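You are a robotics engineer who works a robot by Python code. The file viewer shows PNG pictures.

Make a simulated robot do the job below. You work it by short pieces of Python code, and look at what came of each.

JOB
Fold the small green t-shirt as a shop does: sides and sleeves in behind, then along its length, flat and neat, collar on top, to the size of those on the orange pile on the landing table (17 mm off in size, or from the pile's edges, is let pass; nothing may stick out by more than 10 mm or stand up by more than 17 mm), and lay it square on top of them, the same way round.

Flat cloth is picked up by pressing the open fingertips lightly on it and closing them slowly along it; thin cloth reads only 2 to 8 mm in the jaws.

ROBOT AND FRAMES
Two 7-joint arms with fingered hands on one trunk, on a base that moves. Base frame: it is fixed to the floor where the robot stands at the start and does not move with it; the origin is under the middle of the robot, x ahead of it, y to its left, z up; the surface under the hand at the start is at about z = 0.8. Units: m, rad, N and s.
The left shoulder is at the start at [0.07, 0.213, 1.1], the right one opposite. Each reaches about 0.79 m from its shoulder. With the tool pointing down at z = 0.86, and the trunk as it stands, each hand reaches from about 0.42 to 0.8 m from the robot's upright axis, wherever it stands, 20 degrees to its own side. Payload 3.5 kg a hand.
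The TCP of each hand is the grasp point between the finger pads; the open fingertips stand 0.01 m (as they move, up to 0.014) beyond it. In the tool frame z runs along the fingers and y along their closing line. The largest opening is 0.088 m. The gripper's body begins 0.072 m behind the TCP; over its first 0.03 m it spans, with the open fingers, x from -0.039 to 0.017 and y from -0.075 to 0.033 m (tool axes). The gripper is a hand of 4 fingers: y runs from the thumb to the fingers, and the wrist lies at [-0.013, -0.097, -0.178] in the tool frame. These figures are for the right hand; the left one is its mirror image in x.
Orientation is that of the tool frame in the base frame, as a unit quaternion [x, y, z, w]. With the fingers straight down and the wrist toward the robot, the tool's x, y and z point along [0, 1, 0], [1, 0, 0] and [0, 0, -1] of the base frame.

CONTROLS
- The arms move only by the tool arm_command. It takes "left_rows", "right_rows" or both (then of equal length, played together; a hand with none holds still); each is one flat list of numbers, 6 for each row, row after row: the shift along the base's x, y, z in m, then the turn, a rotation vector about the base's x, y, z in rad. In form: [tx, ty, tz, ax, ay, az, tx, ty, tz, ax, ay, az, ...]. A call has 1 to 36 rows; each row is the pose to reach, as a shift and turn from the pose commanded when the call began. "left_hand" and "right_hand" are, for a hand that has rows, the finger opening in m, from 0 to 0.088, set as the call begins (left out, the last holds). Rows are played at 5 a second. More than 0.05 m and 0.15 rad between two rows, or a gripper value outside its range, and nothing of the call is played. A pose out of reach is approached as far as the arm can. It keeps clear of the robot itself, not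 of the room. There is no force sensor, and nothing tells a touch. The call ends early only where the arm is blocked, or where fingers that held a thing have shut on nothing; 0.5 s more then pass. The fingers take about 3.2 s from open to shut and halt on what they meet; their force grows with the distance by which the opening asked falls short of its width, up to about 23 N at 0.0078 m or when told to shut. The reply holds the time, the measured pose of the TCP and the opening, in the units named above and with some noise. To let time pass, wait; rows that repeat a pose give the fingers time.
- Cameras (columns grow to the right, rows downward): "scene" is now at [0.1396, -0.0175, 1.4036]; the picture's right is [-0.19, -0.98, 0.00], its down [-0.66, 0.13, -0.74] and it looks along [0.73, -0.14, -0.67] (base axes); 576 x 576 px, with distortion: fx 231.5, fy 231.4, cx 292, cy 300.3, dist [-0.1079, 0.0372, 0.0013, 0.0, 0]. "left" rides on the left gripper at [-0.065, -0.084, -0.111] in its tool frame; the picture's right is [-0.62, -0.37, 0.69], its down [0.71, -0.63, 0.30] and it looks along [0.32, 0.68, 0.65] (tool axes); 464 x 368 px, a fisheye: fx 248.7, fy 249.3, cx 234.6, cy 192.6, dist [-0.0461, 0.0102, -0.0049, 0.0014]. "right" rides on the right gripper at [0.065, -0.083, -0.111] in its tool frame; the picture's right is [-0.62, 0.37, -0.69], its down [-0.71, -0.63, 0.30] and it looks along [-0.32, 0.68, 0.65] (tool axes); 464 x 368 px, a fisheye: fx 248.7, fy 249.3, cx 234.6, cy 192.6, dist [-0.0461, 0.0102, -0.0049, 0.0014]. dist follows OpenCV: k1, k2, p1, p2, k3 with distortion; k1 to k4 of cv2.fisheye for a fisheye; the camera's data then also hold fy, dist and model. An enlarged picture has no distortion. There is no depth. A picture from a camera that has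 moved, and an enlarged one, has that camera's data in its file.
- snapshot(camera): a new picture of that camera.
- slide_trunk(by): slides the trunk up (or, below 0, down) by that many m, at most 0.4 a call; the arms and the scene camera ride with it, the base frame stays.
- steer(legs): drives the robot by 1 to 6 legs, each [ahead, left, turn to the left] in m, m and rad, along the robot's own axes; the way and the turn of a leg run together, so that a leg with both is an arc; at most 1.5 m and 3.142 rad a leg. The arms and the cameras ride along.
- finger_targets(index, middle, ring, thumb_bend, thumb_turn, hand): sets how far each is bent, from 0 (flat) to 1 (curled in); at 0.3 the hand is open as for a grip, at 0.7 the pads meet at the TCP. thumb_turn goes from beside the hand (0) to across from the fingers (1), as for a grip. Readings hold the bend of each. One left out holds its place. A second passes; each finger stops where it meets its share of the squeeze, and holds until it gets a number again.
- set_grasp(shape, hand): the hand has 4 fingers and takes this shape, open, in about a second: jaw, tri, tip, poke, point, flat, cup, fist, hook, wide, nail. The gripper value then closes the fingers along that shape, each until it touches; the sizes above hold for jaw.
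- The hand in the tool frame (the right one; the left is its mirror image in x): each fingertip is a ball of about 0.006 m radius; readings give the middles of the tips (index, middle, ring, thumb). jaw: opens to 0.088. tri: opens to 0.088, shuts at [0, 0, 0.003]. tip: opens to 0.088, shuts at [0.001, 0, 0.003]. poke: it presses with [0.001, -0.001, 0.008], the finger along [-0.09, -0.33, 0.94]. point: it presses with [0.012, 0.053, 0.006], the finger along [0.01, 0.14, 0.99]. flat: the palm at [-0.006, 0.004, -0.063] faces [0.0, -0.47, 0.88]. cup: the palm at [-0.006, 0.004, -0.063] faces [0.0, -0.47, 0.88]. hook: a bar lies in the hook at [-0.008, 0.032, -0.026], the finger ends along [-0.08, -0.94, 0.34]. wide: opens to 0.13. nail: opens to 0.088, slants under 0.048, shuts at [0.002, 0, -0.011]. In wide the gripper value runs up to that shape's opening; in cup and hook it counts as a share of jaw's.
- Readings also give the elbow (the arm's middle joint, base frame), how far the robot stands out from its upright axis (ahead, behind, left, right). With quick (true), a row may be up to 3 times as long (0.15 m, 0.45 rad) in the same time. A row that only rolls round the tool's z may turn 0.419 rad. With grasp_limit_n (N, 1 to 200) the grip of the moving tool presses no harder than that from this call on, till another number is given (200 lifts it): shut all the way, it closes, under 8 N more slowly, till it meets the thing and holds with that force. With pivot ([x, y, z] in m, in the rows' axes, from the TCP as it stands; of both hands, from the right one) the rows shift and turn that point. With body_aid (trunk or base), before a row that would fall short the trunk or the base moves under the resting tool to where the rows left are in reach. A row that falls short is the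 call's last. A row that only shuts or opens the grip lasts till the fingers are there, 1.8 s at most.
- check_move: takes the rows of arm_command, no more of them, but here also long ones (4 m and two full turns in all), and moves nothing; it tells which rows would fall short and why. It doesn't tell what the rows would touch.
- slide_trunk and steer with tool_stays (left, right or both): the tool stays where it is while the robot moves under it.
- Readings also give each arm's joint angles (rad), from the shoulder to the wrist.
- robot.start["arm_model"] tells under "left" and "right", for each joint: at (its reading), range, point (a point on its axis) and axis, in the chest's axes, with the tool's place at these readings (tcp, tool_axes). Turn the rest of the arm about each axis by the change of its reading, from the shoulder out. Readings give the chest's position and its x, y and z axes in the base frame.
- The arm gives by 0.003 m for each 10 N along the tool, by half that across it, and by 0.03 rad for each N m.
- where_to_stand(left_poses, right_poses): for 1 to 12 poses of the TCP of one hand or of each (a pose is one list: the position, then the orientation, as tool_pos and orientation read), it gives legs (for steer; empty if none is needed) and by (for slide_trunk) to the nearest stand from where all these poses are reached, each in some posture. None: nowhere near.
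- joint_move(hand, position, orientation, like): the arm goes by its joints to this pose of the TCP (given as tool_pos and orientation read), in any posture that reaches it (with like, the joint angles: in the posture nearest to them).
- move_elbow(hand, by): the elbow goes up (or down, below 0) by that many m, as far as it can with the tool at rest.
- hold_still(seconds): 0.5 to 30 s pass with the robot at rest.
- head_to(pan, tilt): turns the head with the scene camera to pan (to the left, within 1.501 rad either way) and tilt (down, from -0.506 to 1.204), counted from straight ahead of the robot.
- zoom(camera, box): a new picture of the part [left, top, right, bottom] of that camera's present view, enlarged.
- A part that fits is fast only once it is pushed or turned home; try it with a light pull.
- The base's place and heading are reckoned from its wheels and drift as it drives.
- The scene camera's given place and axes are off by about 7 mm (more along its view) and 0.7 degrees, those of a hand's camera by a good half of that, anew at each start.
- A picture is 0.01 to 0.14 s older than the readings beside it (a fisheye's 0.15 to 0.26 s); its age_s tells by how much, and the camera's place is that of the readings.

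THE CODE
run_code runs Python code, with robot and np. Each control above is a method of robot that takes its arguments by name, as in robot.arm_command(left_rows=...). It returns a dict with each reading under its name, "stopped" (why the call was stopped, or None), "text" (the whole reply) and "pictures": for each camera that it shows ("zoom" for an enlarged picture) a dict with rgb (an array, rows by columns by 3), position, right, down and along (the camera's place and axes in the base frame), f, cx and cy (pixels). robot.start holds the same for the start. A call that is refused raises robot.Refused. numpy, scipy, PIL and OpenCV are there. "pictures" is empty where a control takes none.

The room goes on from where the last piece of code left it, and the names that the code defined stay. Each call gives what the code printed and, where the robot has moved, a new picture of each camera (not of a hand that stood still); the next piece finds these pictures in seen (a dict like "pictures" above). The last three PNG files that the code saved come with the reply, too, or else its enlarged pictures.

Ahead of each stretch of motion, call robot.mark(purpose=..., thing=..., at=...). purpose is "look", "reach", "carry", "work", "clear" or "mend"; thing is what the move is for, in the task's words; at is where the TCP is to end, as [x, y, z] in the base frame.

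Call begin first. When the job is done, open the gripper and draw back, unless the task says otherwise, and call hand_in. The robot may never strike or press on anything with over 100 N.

Request:
begin()

```text
The code runs in /workdir/runs/start0.
time_s: 0.0
left_tool_pos: [0.5434, 0.0619, 1.0319]
left_orientation: [0.708, 0.707, 0.004, 0.004]
left_grip_width: 0.0877
left_shape: jaw
left_bend: [0.3, 0.3, 0.3, 0.3, 0.97]
left_fingertips: [[-0.0051, 0.0488, 0.0021], [0.0092, 0.0504, 0.0028], [0.0235, 0.0502, -0.0002], [-0.0006, -0.05, 0.001]]
left_joint angles: [2.539, 0.148, 0.808, 1.745, 0.82, -0.19, -0.023]
left_elbow: [0.2542, 0.236, 1.3321]
right_tool_pos: [0.4372, -0.3503, 1.098]
right_orientation: [0.706, 0.708, -0.002, -0.002]
right_grip_width: 0.0877
right_shape: jaw
right_bend: [0.3, 0.3, 0.3, 0.3, 0.97]
right_fingertips: [[0.0044, 0.0495, 0.0025], [-0.0089, 0.0497, 0.0027], [-0.0226, 0.0499, 0.0008], [0.0001, -0.0502, 0.0007]]
right_joint angles: [2.742, -0.269, -1.103, 1.99, -1.082, -0.344, -0.117]
right_elbow: [0.195, -0.1589, 1.363]
trunk travel left (down, up): [-0.663, 0.177]
robot x, y, heading: [-0.0001, 0.0014, -0.002]
stands out: [0.61, 0.26, 0.3, 0.4]
chest position: [0.0016, -0.0002, 1.101]
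chest axes: [[1.0, 0.0, -0.0014], [0.0, 1.0, 0.0002], [0.0014, -0.0002, 1.0]]
head pan, tilt: [-0.192, 0.738]
at 0 s; pictures: scene, right, left
```

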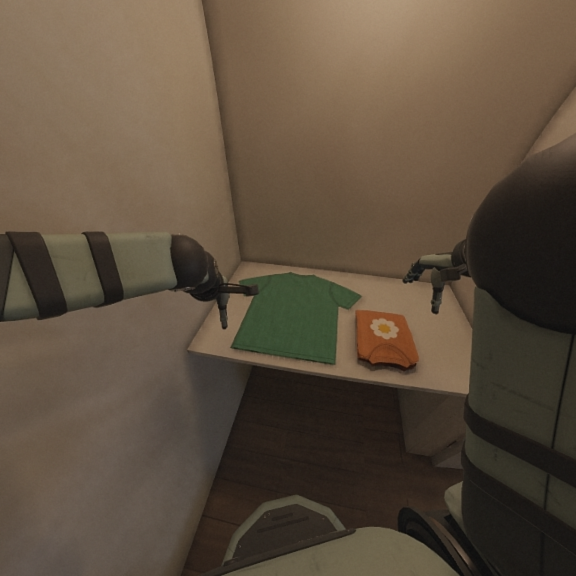

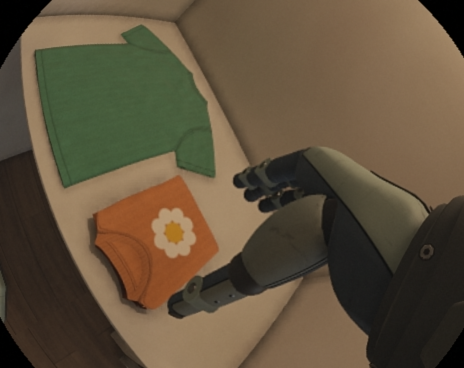

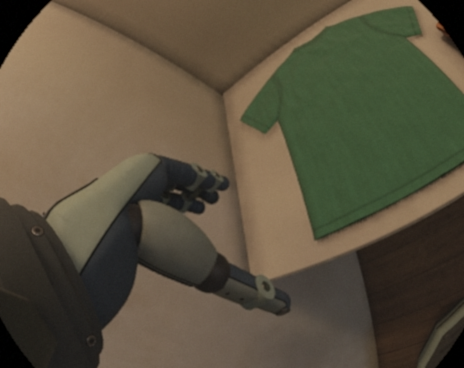

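```python
import numpy as np, cv2, json
from PIL import Image
s=robot.start
print(s.keys())
for k,v in s['pictures'].items():
    print(k,{a:(b if a!='rgb' else b.shape) for a,b in v.items()})
print(json.dumps(s['arm_model'],default=str))
z1=robot.zoom(camera='scene',box=[220,240,380,400])
z2=robot.zoom(camera='scene',box=[335,290,435,390])
for z in (z1,z2):
    print({a:(b if a!='rgb' else b.shape) for a,b in z['pictures']['zoom'].items()})
```

```text
dict_keys(['stopped', 'text', 'time_s', 'left_tool_pos', 'left_orientation', 'left_grip_width', 'left_shape', 'left_bend', 'left_fingertips', 'left_joint angles', 'left_elbow', 'right_tool_pos', 'right_orientation', 'right_grip_width', 'right_shape', 'right_bend', 'right_fingertips', 'right_joint angles', 'right_elbow', 'trunk travel left (down, up)', 'robot x, y, heading', 'stands out', 'chest position', 'chest axes', 'head pan, tilt', 'pictures', 'arm_model'])
scene {'position': array([ 0.1396, -0.0175,  1.4036]), 'right': array([-0.1915, -0.9815,  0.    ]), 'down': array([-0.6613,  0.129 , -0.739 ]), 'along': array([ 0.7253, -0.1415, -0.6737]), 'f': 231.5, 'cx': 292.0, 'cy': 300.3, 'fy': 231.4, 'dist': array([-0.1079,  0.0372,  0.0013,  0.    ,  0.    ]), 'model': 'radial', 'age_s': 0.036, 'rgb': (576, 576, 3)}
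right {'position': array([ 0.3541, -0.2859,  1.2102]), 'right': array([ 0.3761, -0.6188,  0.6897]), 'down': array([-0.6295, -0.7168, -0.2998]), 'along': array([ 0.6799, -0.3215, -0.659 ]), 'f': 248.7, 'cx': 234.6, 'cy': 192.6, 'fy': 249.3, 'dist': array([-0.0461,  0.0102, -0.0049,  0.0014]), 'model': 'fisheye', 'age_s': 0.215, 'rgb': (368, 464, 3)}
left {'position': array([ 0.4589, -0.0029,  1.1419]), 'right': array([-0.3627, -0.6188, -0.6968]), 'down': array([-0.625 ,  0.7161, -0.3107]), 'along': array([ 0.6912,  0.3228, -0.6465]), 'f': 248.7, 'cx': 234.6, 'cy': 192.6, 'fy': 249.3, 'dist': array([-0.0461,  0.0102, -0.0049,  0.0014]), 'model': 'fisheye', 'age_s': 0.187, 'rgb': (368, 464, 3)}
{"left": {"at": [2.53928, 0.14818, 0.80739, 1.74463, 0.8203, -0.19076, -0.02356], "range": [[-1.15192, 2.96706], [-0.40143, 2.56563], [-2.56563, 2.56563], [0.03491, 2.51327], [-1.46608, 1.46608], [-2.00713, 2.00713], [-3.00197, 3.00197]], "point": [[0.0685, 0.1457, -0.001], [0.0685, 0.2132, -0.001], [0.118, 0.2262, 0.0712], [0.2518, 0.2361, 0.231], [0.387, 0.0751, 0.1553], [0.4413, 0.0753, 0.1076], [0.475, 0.0752, 0.0641]], "axis": [[0.0, -1.0, 0.0002], [-0.8248, 0.0001, 0.5654], [-0.5592, -0.1478, -0.8157], [0.5382, 0.6837, -0.4928], [0.6599, 0.022, 0.7511], [0.0164, -0.9998, 0.0149], [-0.6124, 0.0017, 0.7906]], "slides": [false, false, false, false, false, false, false], "tcp": [0.5406, 0.0624, -0.0689], "tool_axes": [[0.0022, 1.0, -0.0005], [0.9999, -0.0022, 0.0133], [0.0133, -0.0005, -0.9999]]}, "right": {"at": [2.74261, -0.26948, -1.10305, 1.99037, -1.08193, -0.3447, -0.11676], "range": [[-1.15192, 2.96706], [-0.40143, 2.56563], [-2.56563, 2.56563], [0.03491, 2.51327], [-1.46608, 1.46608], [-2.00713, 2.00713], [-3.00197, 3.00197]], "point": [[0.0685, -0.1451, -0.0009], [0.0685,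 -0.2126, -0.0009], [0.1015, -0.189, 0.0778], [0.1933, -0.1589, 0.2627], [0.2782, -0.3602, 0.2155], [0.3384, -0.3628, 0.1754], [0.3712, -0.3627, 0.1314]], "axis": [[0.0, -1.0, 0.0002], [0.922, -0.0001, -0.3871], [0.3732, 0.2664, 0.8887], [0.7765, 0.4345, -0.4563], [-0.5476, 0.1072, -0.8298], [-0.0895, -0.9936, -0.0693], [0.598, 0.0021, -0.8015]], "slides": [false, false, false, false, false, false, false], "tcp": [0.4343, -0.3499, -0.0028], "tool_axes": [[-0.0039, 1.0, -0.0004], [1.0, 0.0039, -0.0048], [-0.0048, -0.0004, -1.0]]}}
{'position': array([ 0.1396, -0.0175,  1.4036]), 'right': array([-0.1915, -0.9815,  0.    ]), 'down': array([-0.6613,  0.129 , -0.739 ]), 'along': array([ 0.7253, -0.1415, -0.6737]), 'f': 808.5, 'cx': 258.5, 'cy': 216.1, 'age_s': 0.036, 'rgb': (576, 576, 3)}
{'position': array([ 0.1396, -0.0175,  1.4036]), 'right': array([-0.1915, -0.9815,  0.    ]), 'down': array([-0.6613,  0.129 , -0.739 ]), 'along': array([ 0.7253, -0.1415, -0.6737]), 'f': 1243.7, 'cx': -232.3, 'cy': 64.1, 'age_s': 0.036, 'rgb': (576, 576, 3)}
at 0 s; pictures: 002_zoom.png, 003_zoom.png
```

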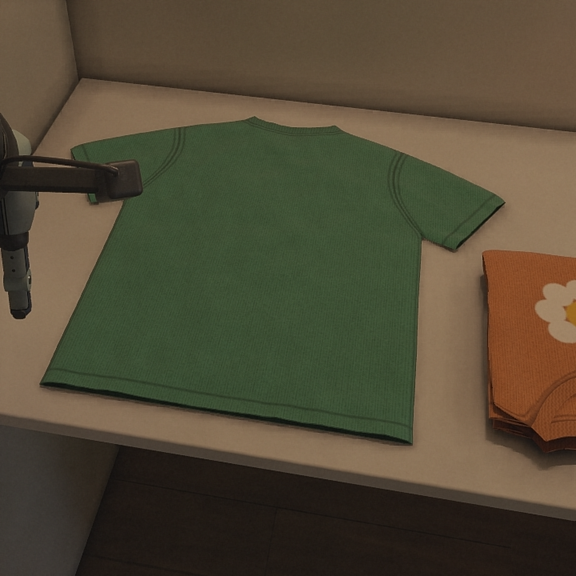

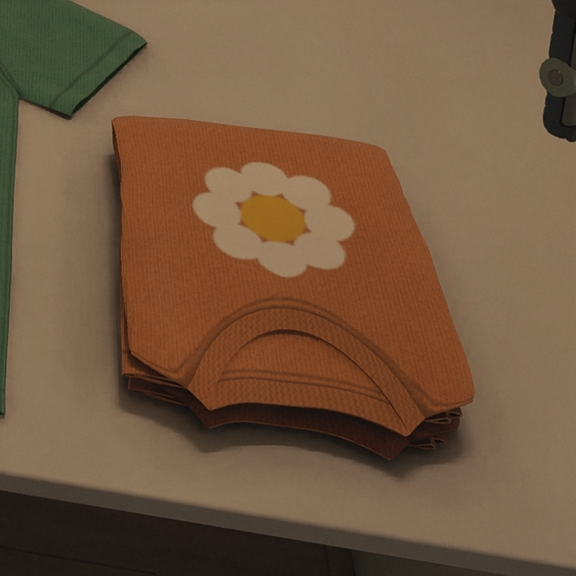

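```python
def proj(p,P):
    P=np.atleast_2d(np.array(P,float)); d=P-p['position']
    x=d@p['right']; y=d@p['down']; z=d@p['along']
    fy=p.get('fy',p['f']); m=p.get('model')
    if m=='fisheye':
        r=np.hypot(x,y)+1e-12; th=np.arctan2(r,z); k=p['dist']
        td=th*(1+k[0]*th**2+k[1]*th**4+k[2]*th**6+k[3]*th**8)
        u=x/r*td; v=y/r*td
        u=np.where(th>1.5,1e3,u)
    else:
        u=x/z; v=y/z
        if m=='radial':
            k1,k2,p1,p2,k3=p['dist']; r2=u*u+v*v; f=1+k1*r2+k2*r2*r2+k3*r2**3
            u,v=u*f+2*p1*u*v+p2*(r2+2*u*u), v*f+p1*(r2+2*v*v)+2*p2*u*v
        u=np.where(z<=0,1e3,u)
    return np.stack([p['cx']+p['f']*u,p['cy']+fy*v],-1)
def ray(p,uv):
    fy=p.get('fy',p['f']); m=p.get('model')
    K=np.array([[p['f'],0,p['cx']],[0,fy,p['cy']],[0,0,1.]])
    a=np.array(uv,float).reshape(-1,1,2)
    if m=='fisheye': n=cv2.fisheye.undistortPoints(a,K,np.array(p['dist'],float)).reshape(-1,2)
    elif m=='radial': n=cv2.undistortPoints(a,K,np.array(p['dist'],float)).reshape(-1,2)
    else: n=(a.reshape(-1,2)-[p['cx'],p['cy']])/[p['f'],fy]
    d=n[:,:1]*p['right']+n[:,1:]*p['down']+p['along']
    return d/np.linalg.norm(d,axis=1,keepdims=True)
def onz(p,uv,z):
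    d=ray(p,uv); t=(z-p['position'][2])/d[:,2]
    return p['position']+d*t[:,None]
def tri(obs):
    A=np.zeros((3,3));b=np.zeros(3);L=[]
    for p,uv in obs:
        d=ray(p,uv)[0]; M=np.eye(3)-np.outer(d,d); A+=M; b+=M@p['position']; L.append((M,p['position']))
    X=np.linalg.solve(A,b)
    return X,[round(float(np.linalg.norm(M@(X-o))),4) for M,o in L]
def top(p,z,x0=0.42,x1=1.0,y0=-0.5,y1=0.35,res=0.001,grid=True,gain=1.5,step=0.05):
    xs=np.arange(x1,x0,-res); ys=np.arange(y1,y0,-res)
    X,Y=np.meshgrid(xs,ys,indexing='ij')
    uv=proj(p,np.stack([X.ravel(),Y.ravel(),np.full(X.size,z)],1)).astype(np.float32).reshape(X.shape+(2,))
    im=cv2.remap(np.ascontiguousarray(p['rgb']),uv[...,0],uv[...,1],cv2.INTER_CUBIC)
    im=np.clip(im.astype(float)*gain,0,255).astype(np.uint8)
    if grid:
        o=im.copy()
        for x in np.arange(np.ceil(x0/step)*step,x1,step):
            r=int(round((x1-x)/res)); cv2.line(o,(0,r),(o.shape[1],r),(255,255,255),1)
        for y in np.arange(np.ceil(y0/step)*step,y1,step):
            c=int(round((y1-y)/res)); cv2.line(o,(c,0),(c,o.shape[0]),(255,255,255),1)
        im=cv2.addWeighted(im,0.78,o,0.22,0)
        for x in np.arange(np.ceil(x0/step)*step,x1,step):
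            r=int(round((x1-x)/res)); cv2.putText(im,'%.2f'%x,(2,r-2),0,0.38,(255,255,0),1)
        for y in np.arange(np.ceil(y0/step)*step,y1,step):
            c=int(round((y1-y)/res)); cv2.putText(im,'%.2f'%y,(c+2,11),0,0.38,(255,255,0),1)
    return im
def save(n,im): Image.fromarray(im).save(n)
P0=s['pictures']
zs=robot.zoom(camera='scene',box=[180,200,480,500])['pictures']['zoom']
for k in ('left','right'):
    save('top_%s.png'%k,top(P0[k],0.8))
save('top_scene.png',top(zs,0.8))
```

```text
at 0 s; pictures: top_left.png, top_right.png, top_scene.png
```

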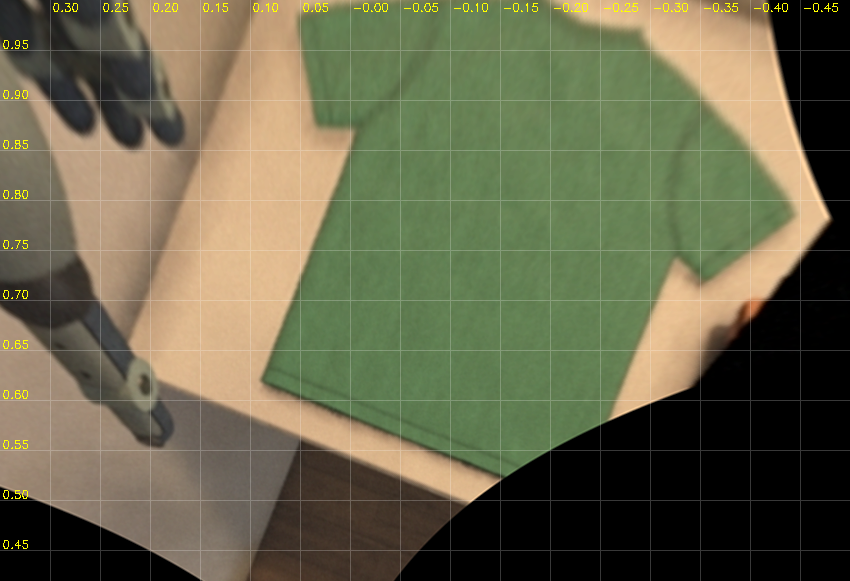

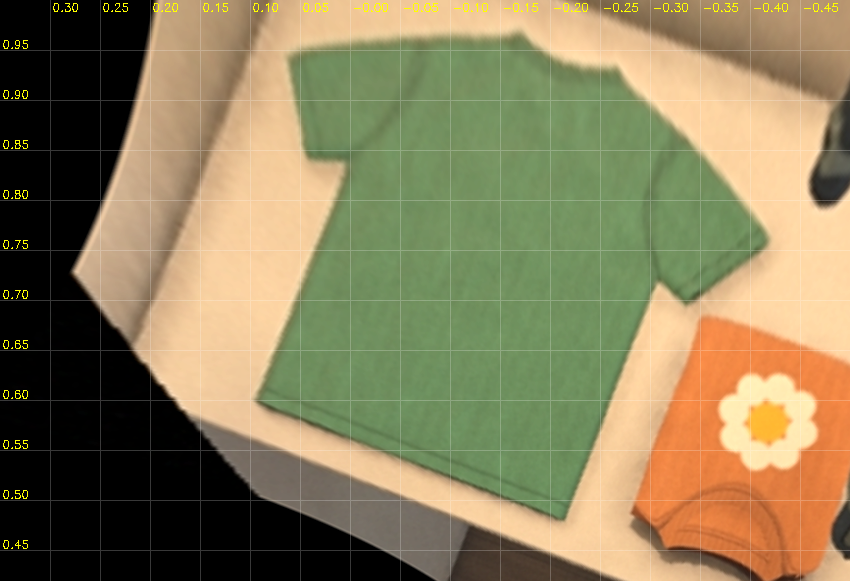

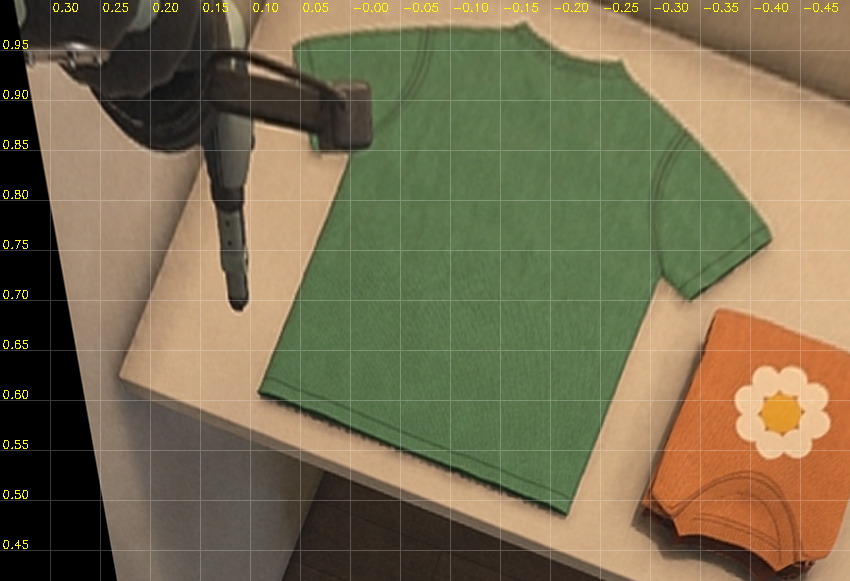

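```python
def px2w(c,r,z=0.8,x1=1.0,y1=0.35,res=0.001): return [x1-r*res,y1-c*res,z]
feat={'hemL':dict(left=(262,381),right=(256,401),scene=(259,393)),
'hemR':dict(right=(564,520),scene=(567,515)),
'slvRtop':dict(left=(795,214),right=(769,240),scene=(771,239)),
'slvRbot':dict(left=(703,283),right=(686,304),scene=(690,300)),
'pitR':dict(left=(676,255),right=(657,281),scene=(661,277)),
'collarR':dict(left=(643,30),right=(619,67),scene=(622,61)),
'slvLtop':dict(left=(299,17),right=(288,55),scene=(293,45)),
'slvLbot':dict(left=(317,127),right=(307,158),scene=(312,151)),
'pileFarL':dict(right=(702,316),scene=(717,309)),
'flower':dict(right=(768,423),scene=(781,412)),
}
cams=dict(left=P0['left'],right=P0['right'],scene=zs)
for n,f in feat.items():
    obs=[(cams[k],proj(cams[k],px2w(*v))[0]) for k,v in f.items()]
    X,e=tri(obs); print(n,X.round(4),e)
    if 'left' in f:
        X,e=tri(obs[:2]); print('   LR',X.round(4),e)
save('a.png',top(zs,0.8,x0=0.2,x1=1.15,y0=-0.9,y1=0.35,res=0.0013))
save('b.png',top(P0['right'],0.8,x0=0.2,x1=1.15,y0=-0.9,y1=0.35,res=0.0013,gain=1.2))
```

```text
hemL [0.6053 0.0892 0.8052] [0.0108, 0.0087, 0.0022]
   LR [0.6035 0.0859 0.8106] [0.0096, 0.0096]
hemR [ 0.4788 -0.2147  0.8083] [0.0014, 0.0014]
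slvRtop [ 0.7569 -0.4165  0.8124] [0.0125, 0.0065, 0.0061]
   LR [ 0.7584 -0.4166  0.8151] [0.0095, 0.0095]
slvRbot [ 0.6977 -0.3367  0.8082] [0.0105, 0.0066, 0.0039]
   LR [ 0.6984 -0.336   0.8105] [0.0085, 0.0085]
pitR [ 0.7203 -0.3077  0.81  ] [0.0126, 0.0076, 0.005]
   LR [ 0.7212 -0.3072  0.8127] [0.0101, 0.0101]
collarR [ 0.9197 -0.2676  0.8194] [0.0119, 0.0083, 0.0045]
   LR [ 0.921  -0.269   0.8208] [0.01, 0.01]
slvLtop [0.9275 0.0498 0.823 ] [0.0117, 0.009, 0.0051]
   LR [0.9189 0.0442 0.8301] [0.0098, 0.0098]
slvLbot [0.8322 0.0332 0.8188] [0.0119, 0.0081, 0.0048]
   LR [0.8277 0.0294 0.8248] [0.0097, 0.0097]
pileFarL [ 0.6568 -0.3461  0.8357] [0.0012, 0.0012]
flower [ 0.5577 -0.4051  0.8384] [0.0016, 0.0016]
at 0 s; pictures: a.png, b.png
```

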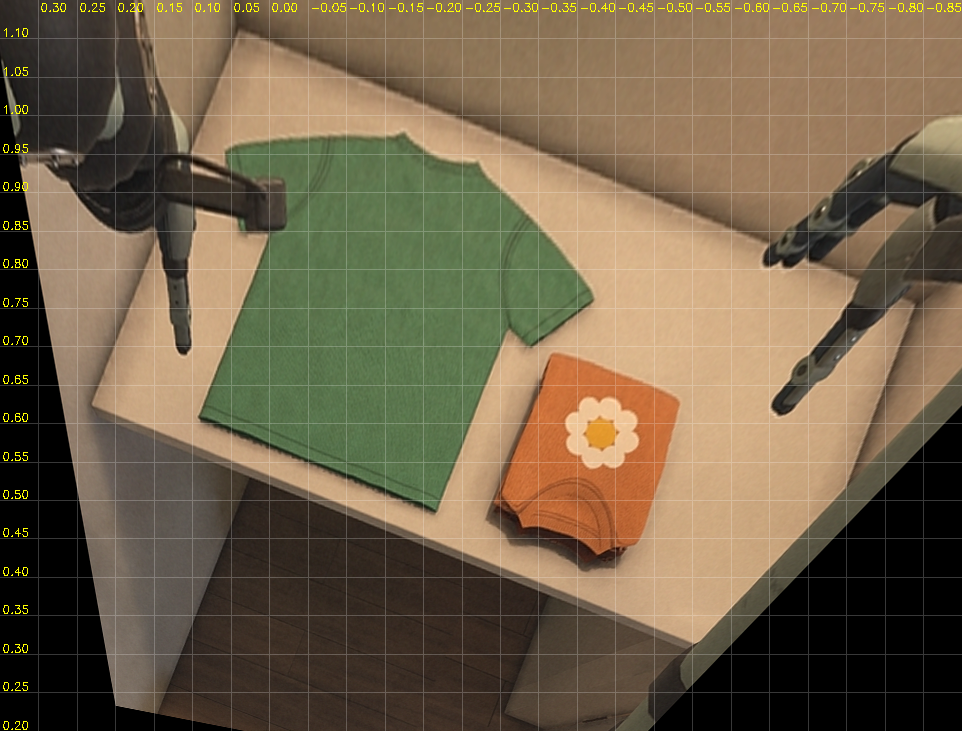

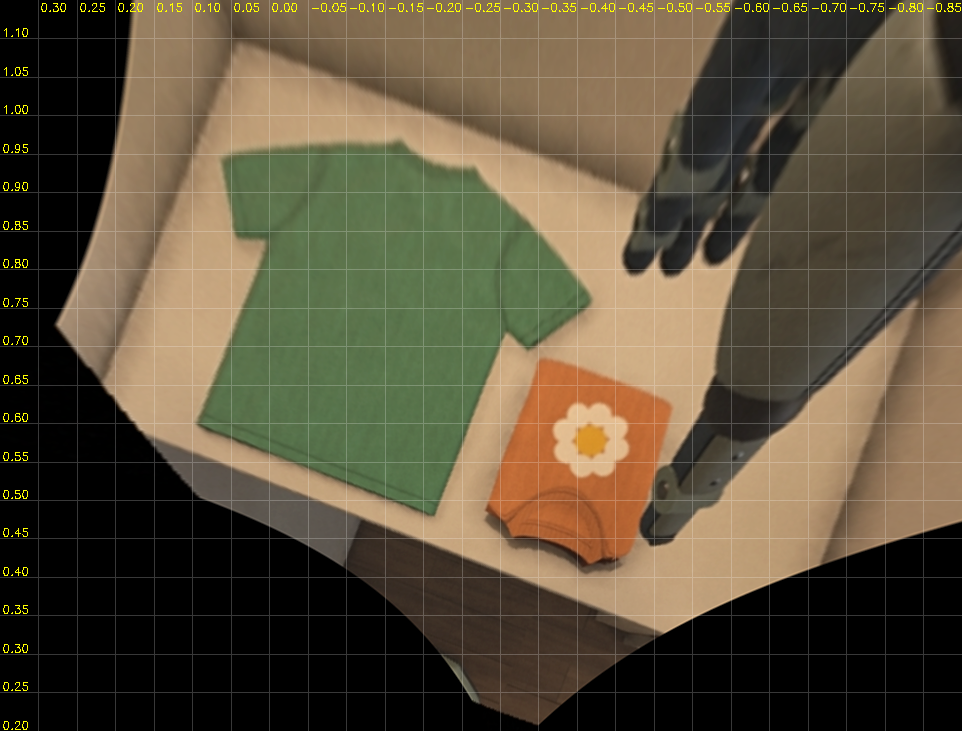

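```python
def Z(cam,box): return robot.zoom(camera=cam,box=box)['pictures']['zoom']
def brt(im,g=1.6): return np.clip(im.astype(float)*g,0,255).astype(np.uint8)
a=Z('scene',[228,325,278,375]); b=Z('scene',[275,255,335,315]); c=Z('scene',[350,325,425,400])
save('a.png',brt(a['rgb'])); save('b.png',brt(b['rgb'])); save('c.png',brt(c['rgb']))
r=robot.snapshot(camera='left'); print(r['text']); PL=r['pictures']['left']
PR=robot.snapshot(camera='right')['pictures']['right']
PS=robot.snapshot(camera='scene')['pictures']['scene']
for p in (PL,PR): print({a:b for a,b in p.items() if a!='rgb'})
print(np.abs(PL['rgb'].astype(int)-P0['left']['rgb']).mean())
```

```text
taken
{'position': array([ 0.4589, -0.0029,  1.1419]), 'right': array([-0.3627, -0.6188, -0.6968]), 'down': array([-0.625 ,  0.7161, -0.3107]), 'along': array([ 0.6912,  0.3228, -0.6465]), 'f': 248.7, 'cx': 234.6, 'cy': 192.6, 'fy': 249.3, 'dist': array([-0.0461,  0.0102, -0.0049,  0.0014]), 'model': 'fisheye', 'age_s': 0.187}
{'position': array([ 0.3541, -0.2859,  1.2102]), 'right': array([ 0.3761, -0.6188,  0.6897]), 'down': array([-0.6295, -0.7168, -0.2998]), 'along': array([ 0.6799, -0.3215, -0.659 ]), 'f': 248.7, 'cx': 234.6, 'cy': 192.6, 'fy': 249.3, 'dist': array([-0.0461,  0.0102, -0.0049,  0.0014]), 'model': 'fisheye', 'age_s': 0.215}
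2.3839994065467267
at 0 s; pictures: a.png, b.png, c.png
```

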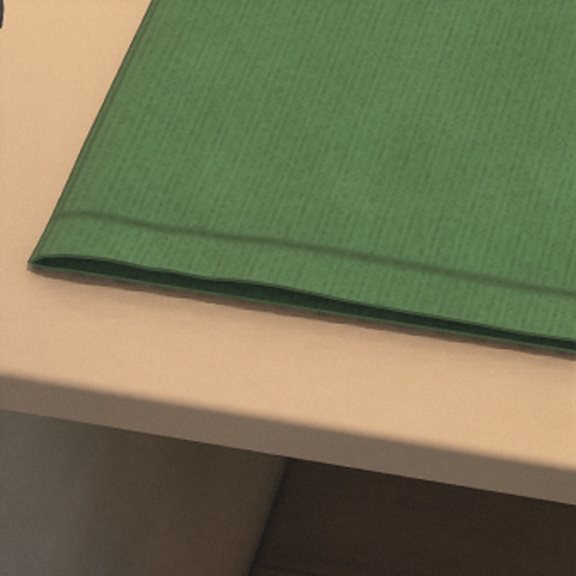

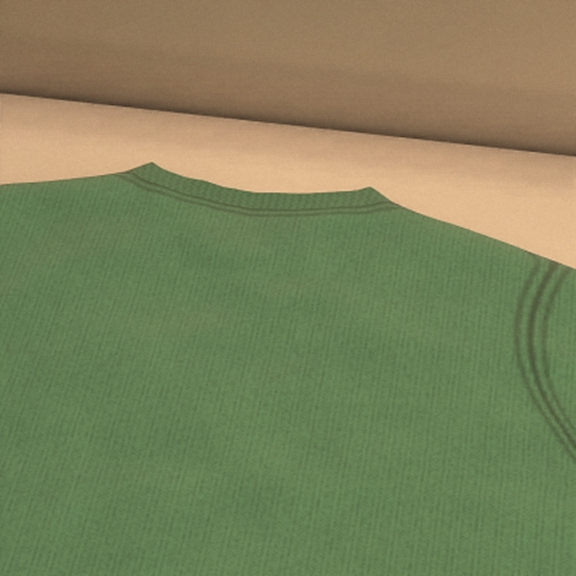

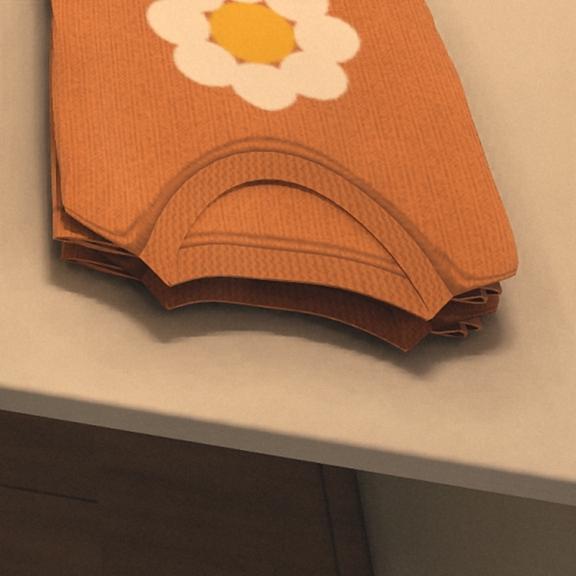

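```python
from scipy.spatial.transform import Rotation as Rot
def tips(r,h):
    R=Rot.from_quat(r[h+'_orientation']); return np.array(r[h+'_tool_pos'])+R.apply(np.array(r[h+'_fingertips']))
def mark_tips(p,r,hs,g=1.7):
    im=brt(p['rgb'],g)
    for h in hs:
        T=tips(r,h)
        for t,uv in zip(T,proj(p,T)):
            rad=0.006*p['f']/((t-p['position'])@p['along'])
            cv2.circle(im,(int(uv[0]*16),int(uv[1]*16)),int(rad*16),(255,0,0),1,cv2.LINE_AA,4)
    return im
zl=Z('left',[170,140,350,320]); zr=Z('right',[140,150,320,330]); 
save('a.png',mark_tips(zl,s,['left'])); save('b.png',mark_tips(zr,s,['right']))
z3=Z('scene',[200,280,260,340]); z4=Z('scene',[395,260,455,320])
save('c.png',np.hstack([mark_tips(z3,s,['left']),mark_tips(z4,s,['right'])]))
print({a:b for a,b in zl.items() if a!='rgb'})
```

```text
{'position': array([ 0.4589, -0.0029,  1.1419]), 'right': array([-0.3627, -0.6188, -0.6968]), 'down': array([-0.625 ,  0.7161, -0.3107]), 'along': array([ 0.6912,  0.3228, -0.6465]), 'f': 533.5, 'cx': 158.7, 'cy': 126.2, 'age_s': 0.187}
at 0 s; pictures: a.png, b.png, c.png
```

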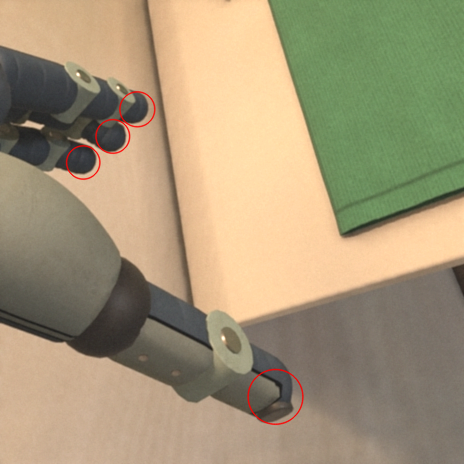

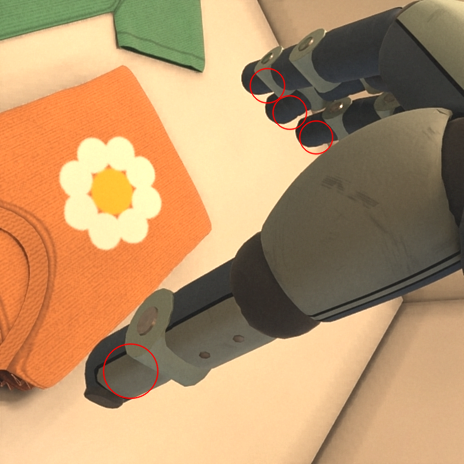

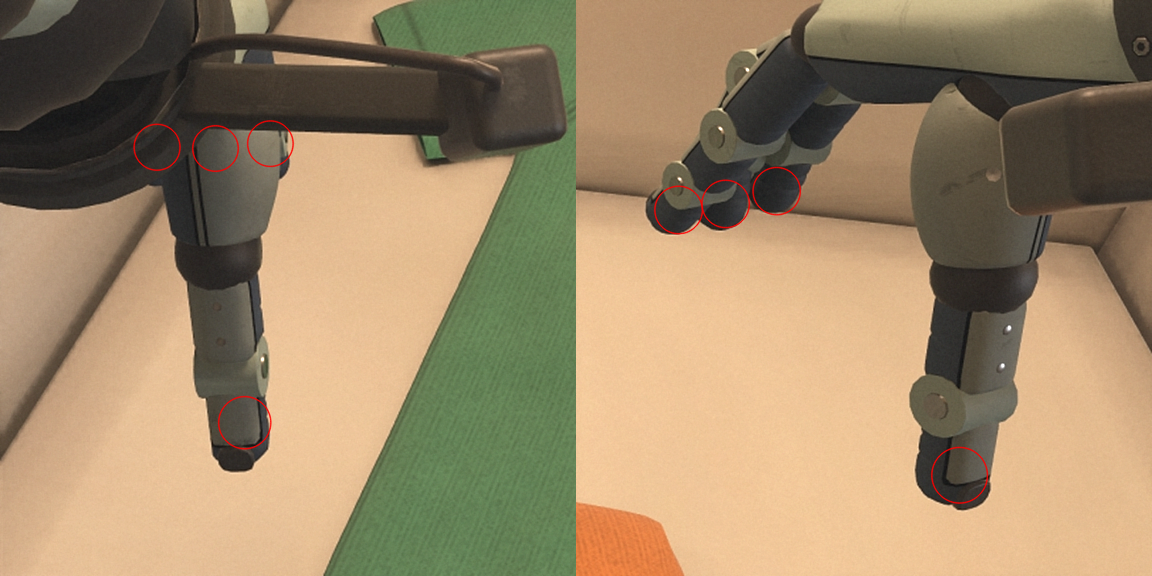

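```python
def topT(p,z,org,ang,v0,v1,u0,u1,res=0.001,gain=1.5,step=0.05,grid=True):
    # picture up = +v (away), picture left = +u
    ev=np.array([np.cos(ang),np.sin(ang)]); eu=np.array([-np.sin(ang),np.cos(ang)])
    vs=np.arange(v1,v0,-res); us=np.arange(u1,u0,-res)
    V,U=np.meshgrid(vs,us,indexing='ij')
    XY=np.array(org)[:2]+V.ravel()[:,None]*ev+U.ravel()[:,None]*eu
    uv=proj(p,np.c_[XY,np.full(len(XY),z)]).astype(np.float32).reshape(V.shape+(2,))
    im=cv2.remap(np.ascontiguousarray(p['rgb']),uv[...,0],uv[...,1],cv2.INTER_CUBIC)
    im=brt(im,gain)
    if grid:
        o=im.copy()
        gv=np.arange(np.ceil(v0/step)*step,v1,step); gu=np.arange(np.ceil(u0/step)*step,u1,step)
        for x in gv:
            r=int(round((v1-x)/res)); cv2.line(o,(0,r),(o.shape[1],r),(255,255,255),1)
        for y in gu:
            c=int(round((u1-y)/res)); cv2.line(o,(c,0),(c,o.shape[0]),(255,255,255),1)
        im=cv2.addWeighted(im,0.75,o,0.25,0)
        for x in gv:
            r=int(round((v1-x)/res)); cv2.putText(im,'%.2f'%x,(2,r-2),0,0.38,(0,0,255),1)
        for y in gu:
            c=int(round((u1-y)/res)); cv2.putText(im,'%.2f'%y,(c+2,11),0,0.38,(0,0,255),1)
    return im
ang=np.radians(-21.5)
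zsh=Z('scene',[220,240,380,400]); zp=Z('scene',[335,290,435,390])
save('a.png',topT(zsh,0.803,(0,0),ang,0.47,1.03,-0.16,0.47,res=0.0007))
save('b.png',np.hstack([topT(zp,0.836,(0,0),ang,0.48,0.80,-0.32,-0.04,res=0.0005),topT(P0['right'],0.836,(0,0),ang,0.48,0.80,-0.32,-0.04,res=0.0005,gain=1.2)]))
```

```text
at 0 s; pictures: a.png, b.png
```

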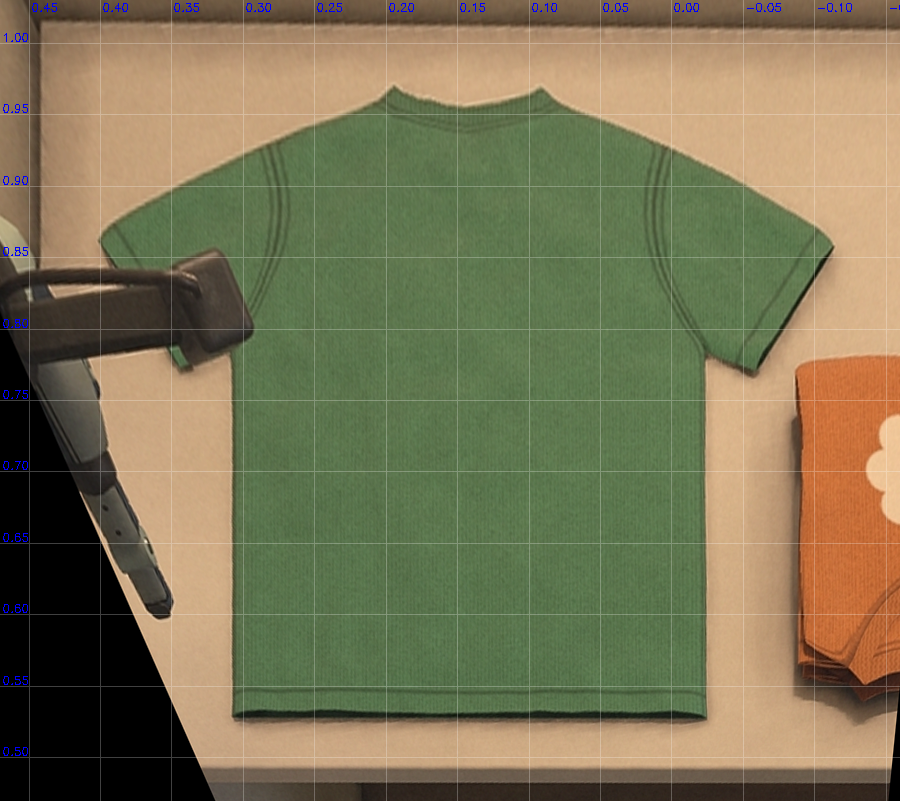

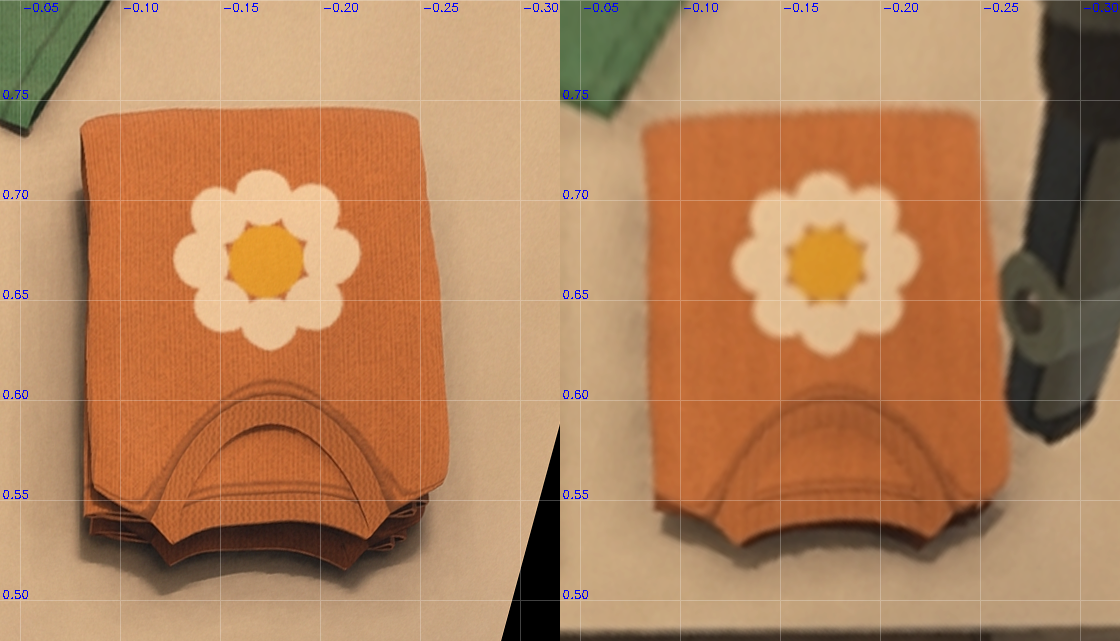

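```python
save('a.png',brt(Z('scene',[150,330,490,576])['rgb'],2.5))
save('b.png',topT(PS,0.0,(0,0),ang,-0.3,1.2,-0.8,0.7,res=0.002,gain=3,step=0.1))
EV=np.array([np.cos(ang),np.sin(ang),0]); EU=np.array([-np.sin(ang),np.cos(ang),0]); EZ=np.array([0,0,1.])
def uv(P): P=np.array(P); return np.stack([P@EU,P@EV,P[...,2]],-1)
for z in (0.1,0.2,0.3): print(z,onz(PS,[(297,496),(225,560),(345,530),(262,508),(330,505)],z).round(3))
print(uv(onz(PS,[(400,390),(405,453),(432,456),(252,366),(190,565),(230,440)],0.0)).round(3))
print(uv(onz(PS,[(400,390),(252,366)],0.78)).round(3))
```

```text
0.1 [[ 0.263 -0.064  0.1  ]
 [ 0.127  0.25   0.1  ]
 [ 0.114 -0.237  0.1  ]
 [ 0.25   0.094  0.1  ]
 [ 0.203 -0.2    0.1  ]]
0.2 [[ 0.253 -0.061  0.2  ]
 [ 0.128  0.229  0.2  ]
 [ 0.116 -0.22   0.2  ]
 [ 0.242  0.086  0.2  ]
 [ 0.198 -0.186  0.2  ]]
0.3 [[ 0.244 -0.057  0.3  ]
 [ 0.129  0.209  0.3  ]
 [ 0.118 -0.203  0.3  ]
 [ 0.233  0.077  0.3  ]
 [ 0.193 -0.172  0.3  ]]
[[-0.53   0.93   0.   ]
 [-0.509  0.557  0.   ]
 [-0.653  0.564  0.   ]
 [ 0.464  0.936  0.   ]
 [ 0.434 -0.018  0.   ]
 [ 0.444  0.456  0.   ]]
[[-0.216  0.489  0.78 ]
 [ 0.226  0.492  0.78 ]]
at 0 s; pictures: a.png, b.png
```

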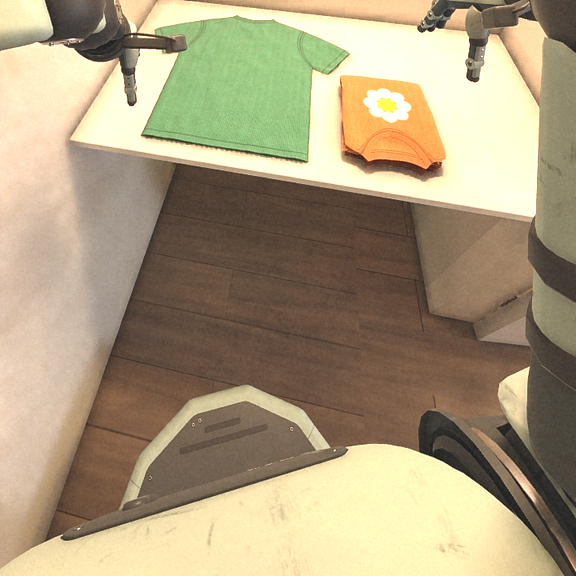

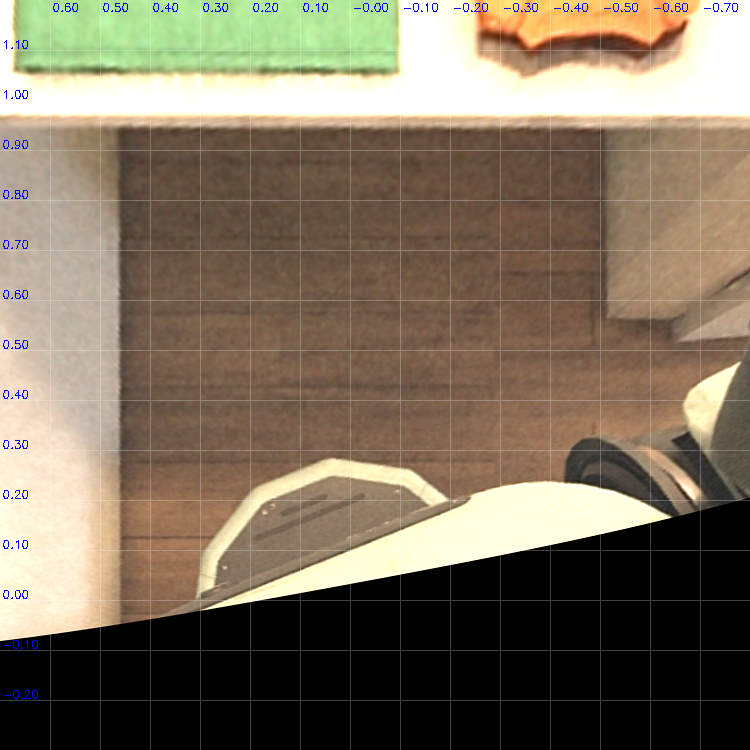

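```python
from scipy.optimize import least_squares
AM=s['arm_model']
def rodr(a,t):
    K=np.array([[0,-a[2],a[1]],[a[2],0,-a[0]],[-a[1],a[0],0]]); return np.eye(3)+np.sin(t)*K+(1-np.cos(t))*K@K
MOD={h:dict(at=np.array(AM[h]['at']),P=np.array(AM[h]['point']),A=np.array(AM[h]['axis'])/np.linalg.norm(AM[h]['axis'],axis=1,keepdims=True),tcp=np.array(AM[h]['tcp']),R=np.array(AM[h]['tool_axes']).T,rng=np.array(AM[h]['range'])) for h in ('left','right')}
def fk(h,q,jac=False):
    m=MOD[h]; R=np.eye(3); t=np.zeros(3); pts=[]; ax=[]
    for i in range(7):
        pts.append(R@m['P'][i]+t); ax.append(R@m['A'][i])
        Ri=rodr(m['A'][i],q[i]-m['at'][i]); t=t+R@(m['P'][i]-Ri@m['P'][i]); R=R@Ri
    p=R@m['tcp']+t; Rt=R@m['R']; pts=np.array(pts); ax=np.array(ax)
    if jac: return p,Rt,pts,np.vstack([np.cross(ax,p-pts).T,ax.T])
    return p,Rt,pts
def ik(h,p,R,q0,it=80):
    m=MOD[h]; q=np.array(q0,float); lo=m['rng'][:,0]+0.03; hi=m['rng'][:,1]-0.03
    for k in range(it):
        pp,RR,pts,J=fk(h,q,True)
        e=np.r_[p-pp,0.3*Rot.from_matrix(R@RR.T).as_rotvec()]; J=J.copy(); J[3:]*=0.3
        if np.linalg.norm(e)<3e-4: break
        free=np.ones(7,bool)
        for _ in range(3):
            Jf=J*free; dq=Jf.T@np.linalg.solve(Jf@Jf.T+2e-4*np.eye(6),e)
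            bad=((q<=lo+1e-6)&(dq<0))|((q>=hi-1e-6)&(dq>0))
            if not bad.any(): break
            free&=~bad
        n=np.abs(dq).max()
        if n>0.25: dq*=0.25/n
        q=np.clip(q+dq,lo,hi)
    return q,np.linalg.norm(e),pts
# table-frame poses: position (u,v,z); yaw from +v to the left; pitch (fingers toward tool +y), roll about closing axis
R0=np.array([[0,1,0],[1,0,0],[0,0,-1.]]).T
def W(u,v,z): return u*EU+v*EV+z*EZ
def ori(yaw=0,pitch=0,lean=0):
    # lean>0: fingers point toward the hand's left (wrist goes right)
    return Rot.from_euler('z',ang+np.radians(yaw)).as_matrix()@Rot.from_euler('x',np.radians(lean)).as_matrix()@Rot.from_euler('y',-np.radians(pitch)).as_matrix()@R0
def chest(st):
    u,v,hd,z=st; return W(u,v,z),Rot.from_euler('z',ang+np.radians(hd)).as_matrix()
def path_ik(h,st,poses,q0=None,verbose=True):
    c,Rc=chest(st); q=np.array(MOD[h]['at'] if q0 is None else q0); out=[]
    for P,R in poses:
        q,e,pts=ik(h,Rc.T@(P-c),Rc.T@R,q); pw=uv(pts@Rc.T+c); out.append((q,e,pw))
        if verbose: print(h[0],uv(P).round(3),'err %.3f'%e,'q',q.round(2),'elb',pw[3].round(2),'j5',pw[4].round(2))
    return out
np.set_printoptions(linewidth=200,suppress=True)
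print(ori(0,0,0).round(2), ori(21.5,30,0).round(2), ori(21.5,0,30).round(2))
for st in [(0.08,0.24,0,1.1),(0.06,0.24,15,1.1),(0.10,0.27,0,1.15)]:
    print(st)
    path_ik('left',st,[(W(0.38,0.86,0.81),ori(30)),(W(0.38,0.86,0.81),ori(50)),(W(0.23,0.86,0.96),ori(50,20)),(W(0.08,0.86,0.82),ori(50,35))])
    path_ik('right',st,[(W(0.29,0.55,0.95),ori(45)),(W(0.29,0.55,0.81),ori(90)),(W(0.23,0.55,0.88),ori(90,20)),(W(0.17,0.55,0.82),ori(90,35))])
```

```text
[[ 0.37  0.93  0.  ]
 [ 0.93 -0.37  0.  ]
 [ 0.    0.   -1.  ]] [[ 0.    0.87  0.5 ]
 [ 1.    0.    0.  ]
 [ 0.    0.5  -0.87]] [[ 0.    1.    0.  ]
 [ 0.87  0.    0.5 ]
 [ 0.5   0.   -0.87]]
(0.08, 0.24, 0, 1.1)
l [0.38 0.86 0.81] err 0.000 q [1.99 0.37 0.44 1.41 0.66 0.12 0.02] elb [0.39 0.57 1.19] j5 [0.32 0.74 1.05]
l [0.38 0.86 0.81] err 0.000 q [1.91 0.25 0.52 1.24 0.93 0.02 0.32] elb [0.35 0.59 1.17] j5 [0.28 0.76 1.05]
l [0.23 0.86 0.96] err 0.000 q [ 2.11 -0.21  0.65  1.21  1.38 -0.03  0.53] elb [0.21 0.56 1.23] j5 [0.08 0.71 1.13]
l [0.08 0.86 0.82] err 0.000 q [ 1.17 -0.37  1.69  0.53  0.41  1.73 -0.91] elb [0.16 0.55 1.  ] j5 [0.   0.71 0.95]
r [0.29 0.55 0.95] err 0.000 q [ 2.56 -0.37  1.25  1.87  0.61 -0.01  0.07] elb [0.   0.46 1.32] j5 [0.18 0.46 1.19]
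r [0.29 0.55 0.81] err 0.000 q [ 2.05 -0.37  0.86  1.72  0.08  0.02 -0.97] elb [-0.01  0.55  1.21] j5 [0.15 0.56 1.05]
r [0.23 0.55 0.88] err 0.000 q [ 2.07  0.05  0.77  2.11 -0.27  0.21 -1.3 ] elb [-0.13  0.58  1.22] j5 [0.02 0.58 1.06]
r [0.17 0.55 0.82] err 0.000 q [ 1.7   0.3   0.54  2.1  -0.66  0.08 -1.87] elb [-0.21  0.6   1.11] j5 [-0.08  0.57  0.93]
(0.06, 0.24, 15, 1.1)
l [0.38 0.86 0.81] err 0.000 q [ 1.82  0.02  0.52  1.    0.63 -0.08 -0.1 ] elb [0.35 0.54 1.15] j5 [0.32 0.73 1.04]
l [0.38 0.86 0.81] err 0.000 q [ 1.71 -0.13  0.53  0.71  0.91 -0.2   0.11] elb [0.31 0.55 1.12] j5 [0.27 0.75 1.04]
l [0.23 0.86 0.96] err 0.013 q [ 1.9  -0.37  1.02  0.75  1.44  0.29  0.12] elb [0.22 0.53 1.17] j5 [0.1  0.72 1.15]
l [0.08 0.86 0.82] err 0.047 q [ 1.15 -0.37  1.56  0.83  0.18  1.69 -1.14] elb [0.22 0.52 0.99] j5 [0.05 0.66 0.93]
r [0.29 0.55 0.95] err 0.000 q [ 2.79 -0.37  0.99  2.    0.38 -0.04  0.34] elb [0.03 0.43 1.34] j5 [0.18 0.46 1.18]
r [0.29 0.55 0.81] err 0.000 q [ 2.23 -0.37  0.59  1.88 -0.16  0.17 -0.72] elb [0.05 0.55 1.24] j5 [0.16 0.57 1.05]
r [0.23 0.55 0.88] err 0.000 q [ 2.25  0.01  0.44  2.26 -0.56  0.41 -1.23] elb [-0.06  0.6   1.27] j5 [0.03 0.59 1.06]
r [0.17 0.55 0.82] err 0.000 q [ 1.76  0.34  0.23  2.25 -1.01  0.25 -1.99] elb [-0.14  0.66  1.13] j5 [-0.08  0.58  0.92]
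(0.1, 0.27, 0, 1.15)
l [0.38 0.86 0.81] err 0.000 q [1.91 0.34 0.44 1.5  0.65 0.27 0.12] elb [0.4  0.61 1.22] j5 [0.33 0.75 1.05]
l [0.38 0.86 0.81] err 0.000 q [1.83 0.24 0.53 1.35 0.93 0.15 0.44] elb [0.37 0.63 1.2 ] j5 [0.28 0.77 1.05]
l [0.23 0.86 0.96] err 0.000 q [ 2.03 -0.24  0.7   1.31  1.44  0.05  0.71] elb [0.22 0.6  1.25] j5 [0.07 0.72 1.14]
l [0.08 0.86 0.82] err 0.006 q [ 1.04 -0.37  1.53  0.59 -0.01  1.77 -1.16] elb [0.18 0.57 1.01] j5 [0.01 0.69 0.93]
r [0.29 0.55 0.95] err 0.000 q [ 2.27 -0.37  1.36  1.99  0.91  0.24  0.08] elb [0.02 0.54 1.32] j5 [0.19 0.47 1.19]
r [0.29 0.55 0.81] err 0.000 q [ 1.85 -0.32  0.87  1.8   0.17  0.2  -1.11] elb [0.   0.61 1.21] j5 [0.16 0.58 1.05]
r [0.23 0.55 0.88] err 0.000 q [ 1.86  0.11  0.76  2.18 -0.25  0.33 -1.53] elb [-0.13  0.63  1.22] j5 [0.02 0.59 1.05]
r [0.17 0.55 0.82] err 0.000 q [ 1.51  0.38  0.53  2.08 -0.66  0.06 -2.08] elb [-0.21  0.62  1.11] j5 [-0.08  0.57  0.93]
at 0 s; pictures: none, as the robot has not moved
```

```python
def margin(h,q):
    r=MOD[h]['rng']; return np.minimum(q-r[:,0],r[:,1]-q).min()
def interp(keys,n=4):
    out=[]
    for a,b in zip(keys[:-1],keys[1:]):
        for t in np.linspace(0,1,n,endpoint=False): out.append(np.array(a)*(1-t)+np.array(b)*t)
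    out.append(np.array(keys[-1],float)); return [(W(*k[:3]),ori(*k[3:])) for k in out]
def ev(h,st,keys,n=3):
    o=path_ik(h,st,interp(keys,n),verbose=False)
    return max(x[1] for x in o[n:]),min(margin(h,x[0]) for x in o[n:]),min(x[0][3] for x in o[n:]),max(x[2][3][0] for x in o[n:]),o
kR=[(0.2,0.7,1.0,50,0),(0.365,0.852,0.815,85,0),(0.23,0.852,0.93,85,15),(0.10,0.852,0.83,85,30)]
kL=[(0.28,0.5,1.0,30,0),(0.28,0.55,0.815,80,0),(0.23,0.55,0.87,80,15),(0.18,0.55,0.83,80,25)]
for hd in (30,40,50,60):
  for u,v in ((0.0,0.2),(0.0,0.25),(0.05,0.2),(0.05,0.25),(0.1,0.2),(-0.05,0.25)):
    st=(u,v,hd,1.1); a=ev('right',st,kR); b=ev('left',st,kL)
    print(st,'R',np.round(a[:4],3),'L',np.round(b[:4],3))
```

```text
(0.0, 0.2, 30, 1.1) R [0.056 0.281 0.316 0.047] L [0.113 0.03  1.823 0.241]
(0.0, 0.25, 30, 1.1) R [0.057 0.03  0.065 0.047] L [0.111 0.03  2.042 0.301]
(0.05, 0.2, 30, 1.1) R [0.028 0.03  0.065 0.069] L [0.142 0.03  1.777 0.28 ]
(0.05, 0.25, 30, 1.1) R [0.    0.03  0.273 0.073] L [0.138 0.03  2.    0.304]
(0.1, 0.2, 30, 1.1) R [0.002 0.161 0.196 0.109] L [0.174 0.03  1.738 0.331]
(-0.05, 0.25, 30, 1.1) R [0.054 0.187 0.347 0.018] L [0.083 0.03  2.046 0.298]
(0.0, 0.2, 40, 1.1) R [0.04  0.03  0.065 0.062] L [0.138 0.03  1.607 0.27 ]
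(0.0, 0.25, 40, 1.1) R [0.    0.03  0.398 0.067] L [0.133 0.03  1.891 0.263]
(0.05, 0.2, 40, 1.1) R [0.046 0.03  0.065 0.087] L [0.17  0.03  1.633 0.32 ]
(0.05, 0.25, 40, 1.1) R [0.    0.045 0.86  0.112] L [0.163 0.03  1.858 0.317]
(0.1, 0.2, 40, 1.1) R [0.    0.031 0.576 0.125] L [0.199 0.03  1.688 0.369]
(-0.05, 0.25, 40, 1.1) R [0.072 0.03  0.065 0.038] L [0.106 0.03  1.913 0.228]
(0.0, 0.2, 50, 1.1) R [0.059 0.03  0.065 0.079] L [0.164 0.03  1.481 0.303]
(0.0, 0.25, 50, 1.1) R [0.    0.042 0.898 0.11 ] L [0.154 0.03  1.708 0.299]
(0.05, 0.2, 50, 1.1) R [0.    0.031 0.678 0.129] L [0.193 0.03  1.579 0.352]
(0.05, 0.25, 50, 1.1) R [0.    0.03  1.148 0.15 ] L [0.186 0.03  1.783 0.348]
(0.1, 0.2, 50, 1.1) R [0.    0.032 0.927 0.179] L [0.223 0.03  1.653 0.401]
(-0.05, 0.25, 50, 1.1) R [0.    0.03  0.435 0.063] L [0.126 0.03  1.706 0.246]
(0.0, 0.2, 60, 1.1) R [0.    0.03  0.672 0.13 ] L [0.185 0.03  1.427 0.327]
(0.0, 0.25, 60, 1.1) R [0.    0.031 1.154 0.149] L [0.176 0.03  1.63  0.323]
(0.05, 0.2, 60, 1.1) R [0.    0.031 0.972 0.176] L [0.215 0.03  1.54  0.376]
(0.05, 0.25, 60, 1.1) R [0.    0.032 1.328 0.195] L [0.205 0.03  1.727 0.372]
(0.1, 0.2, 60, 1.1) R [0.    0.03  1.166 0.208] L [0.246 0.03  1.629 0.426]
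(-0.05, 0.25, 60, 1.1) R [0.    0.032 0.891 0.108] L [0.144 0.03  1.502 0.275]
at 0 s; pictures: none, as the robot has not moved
```

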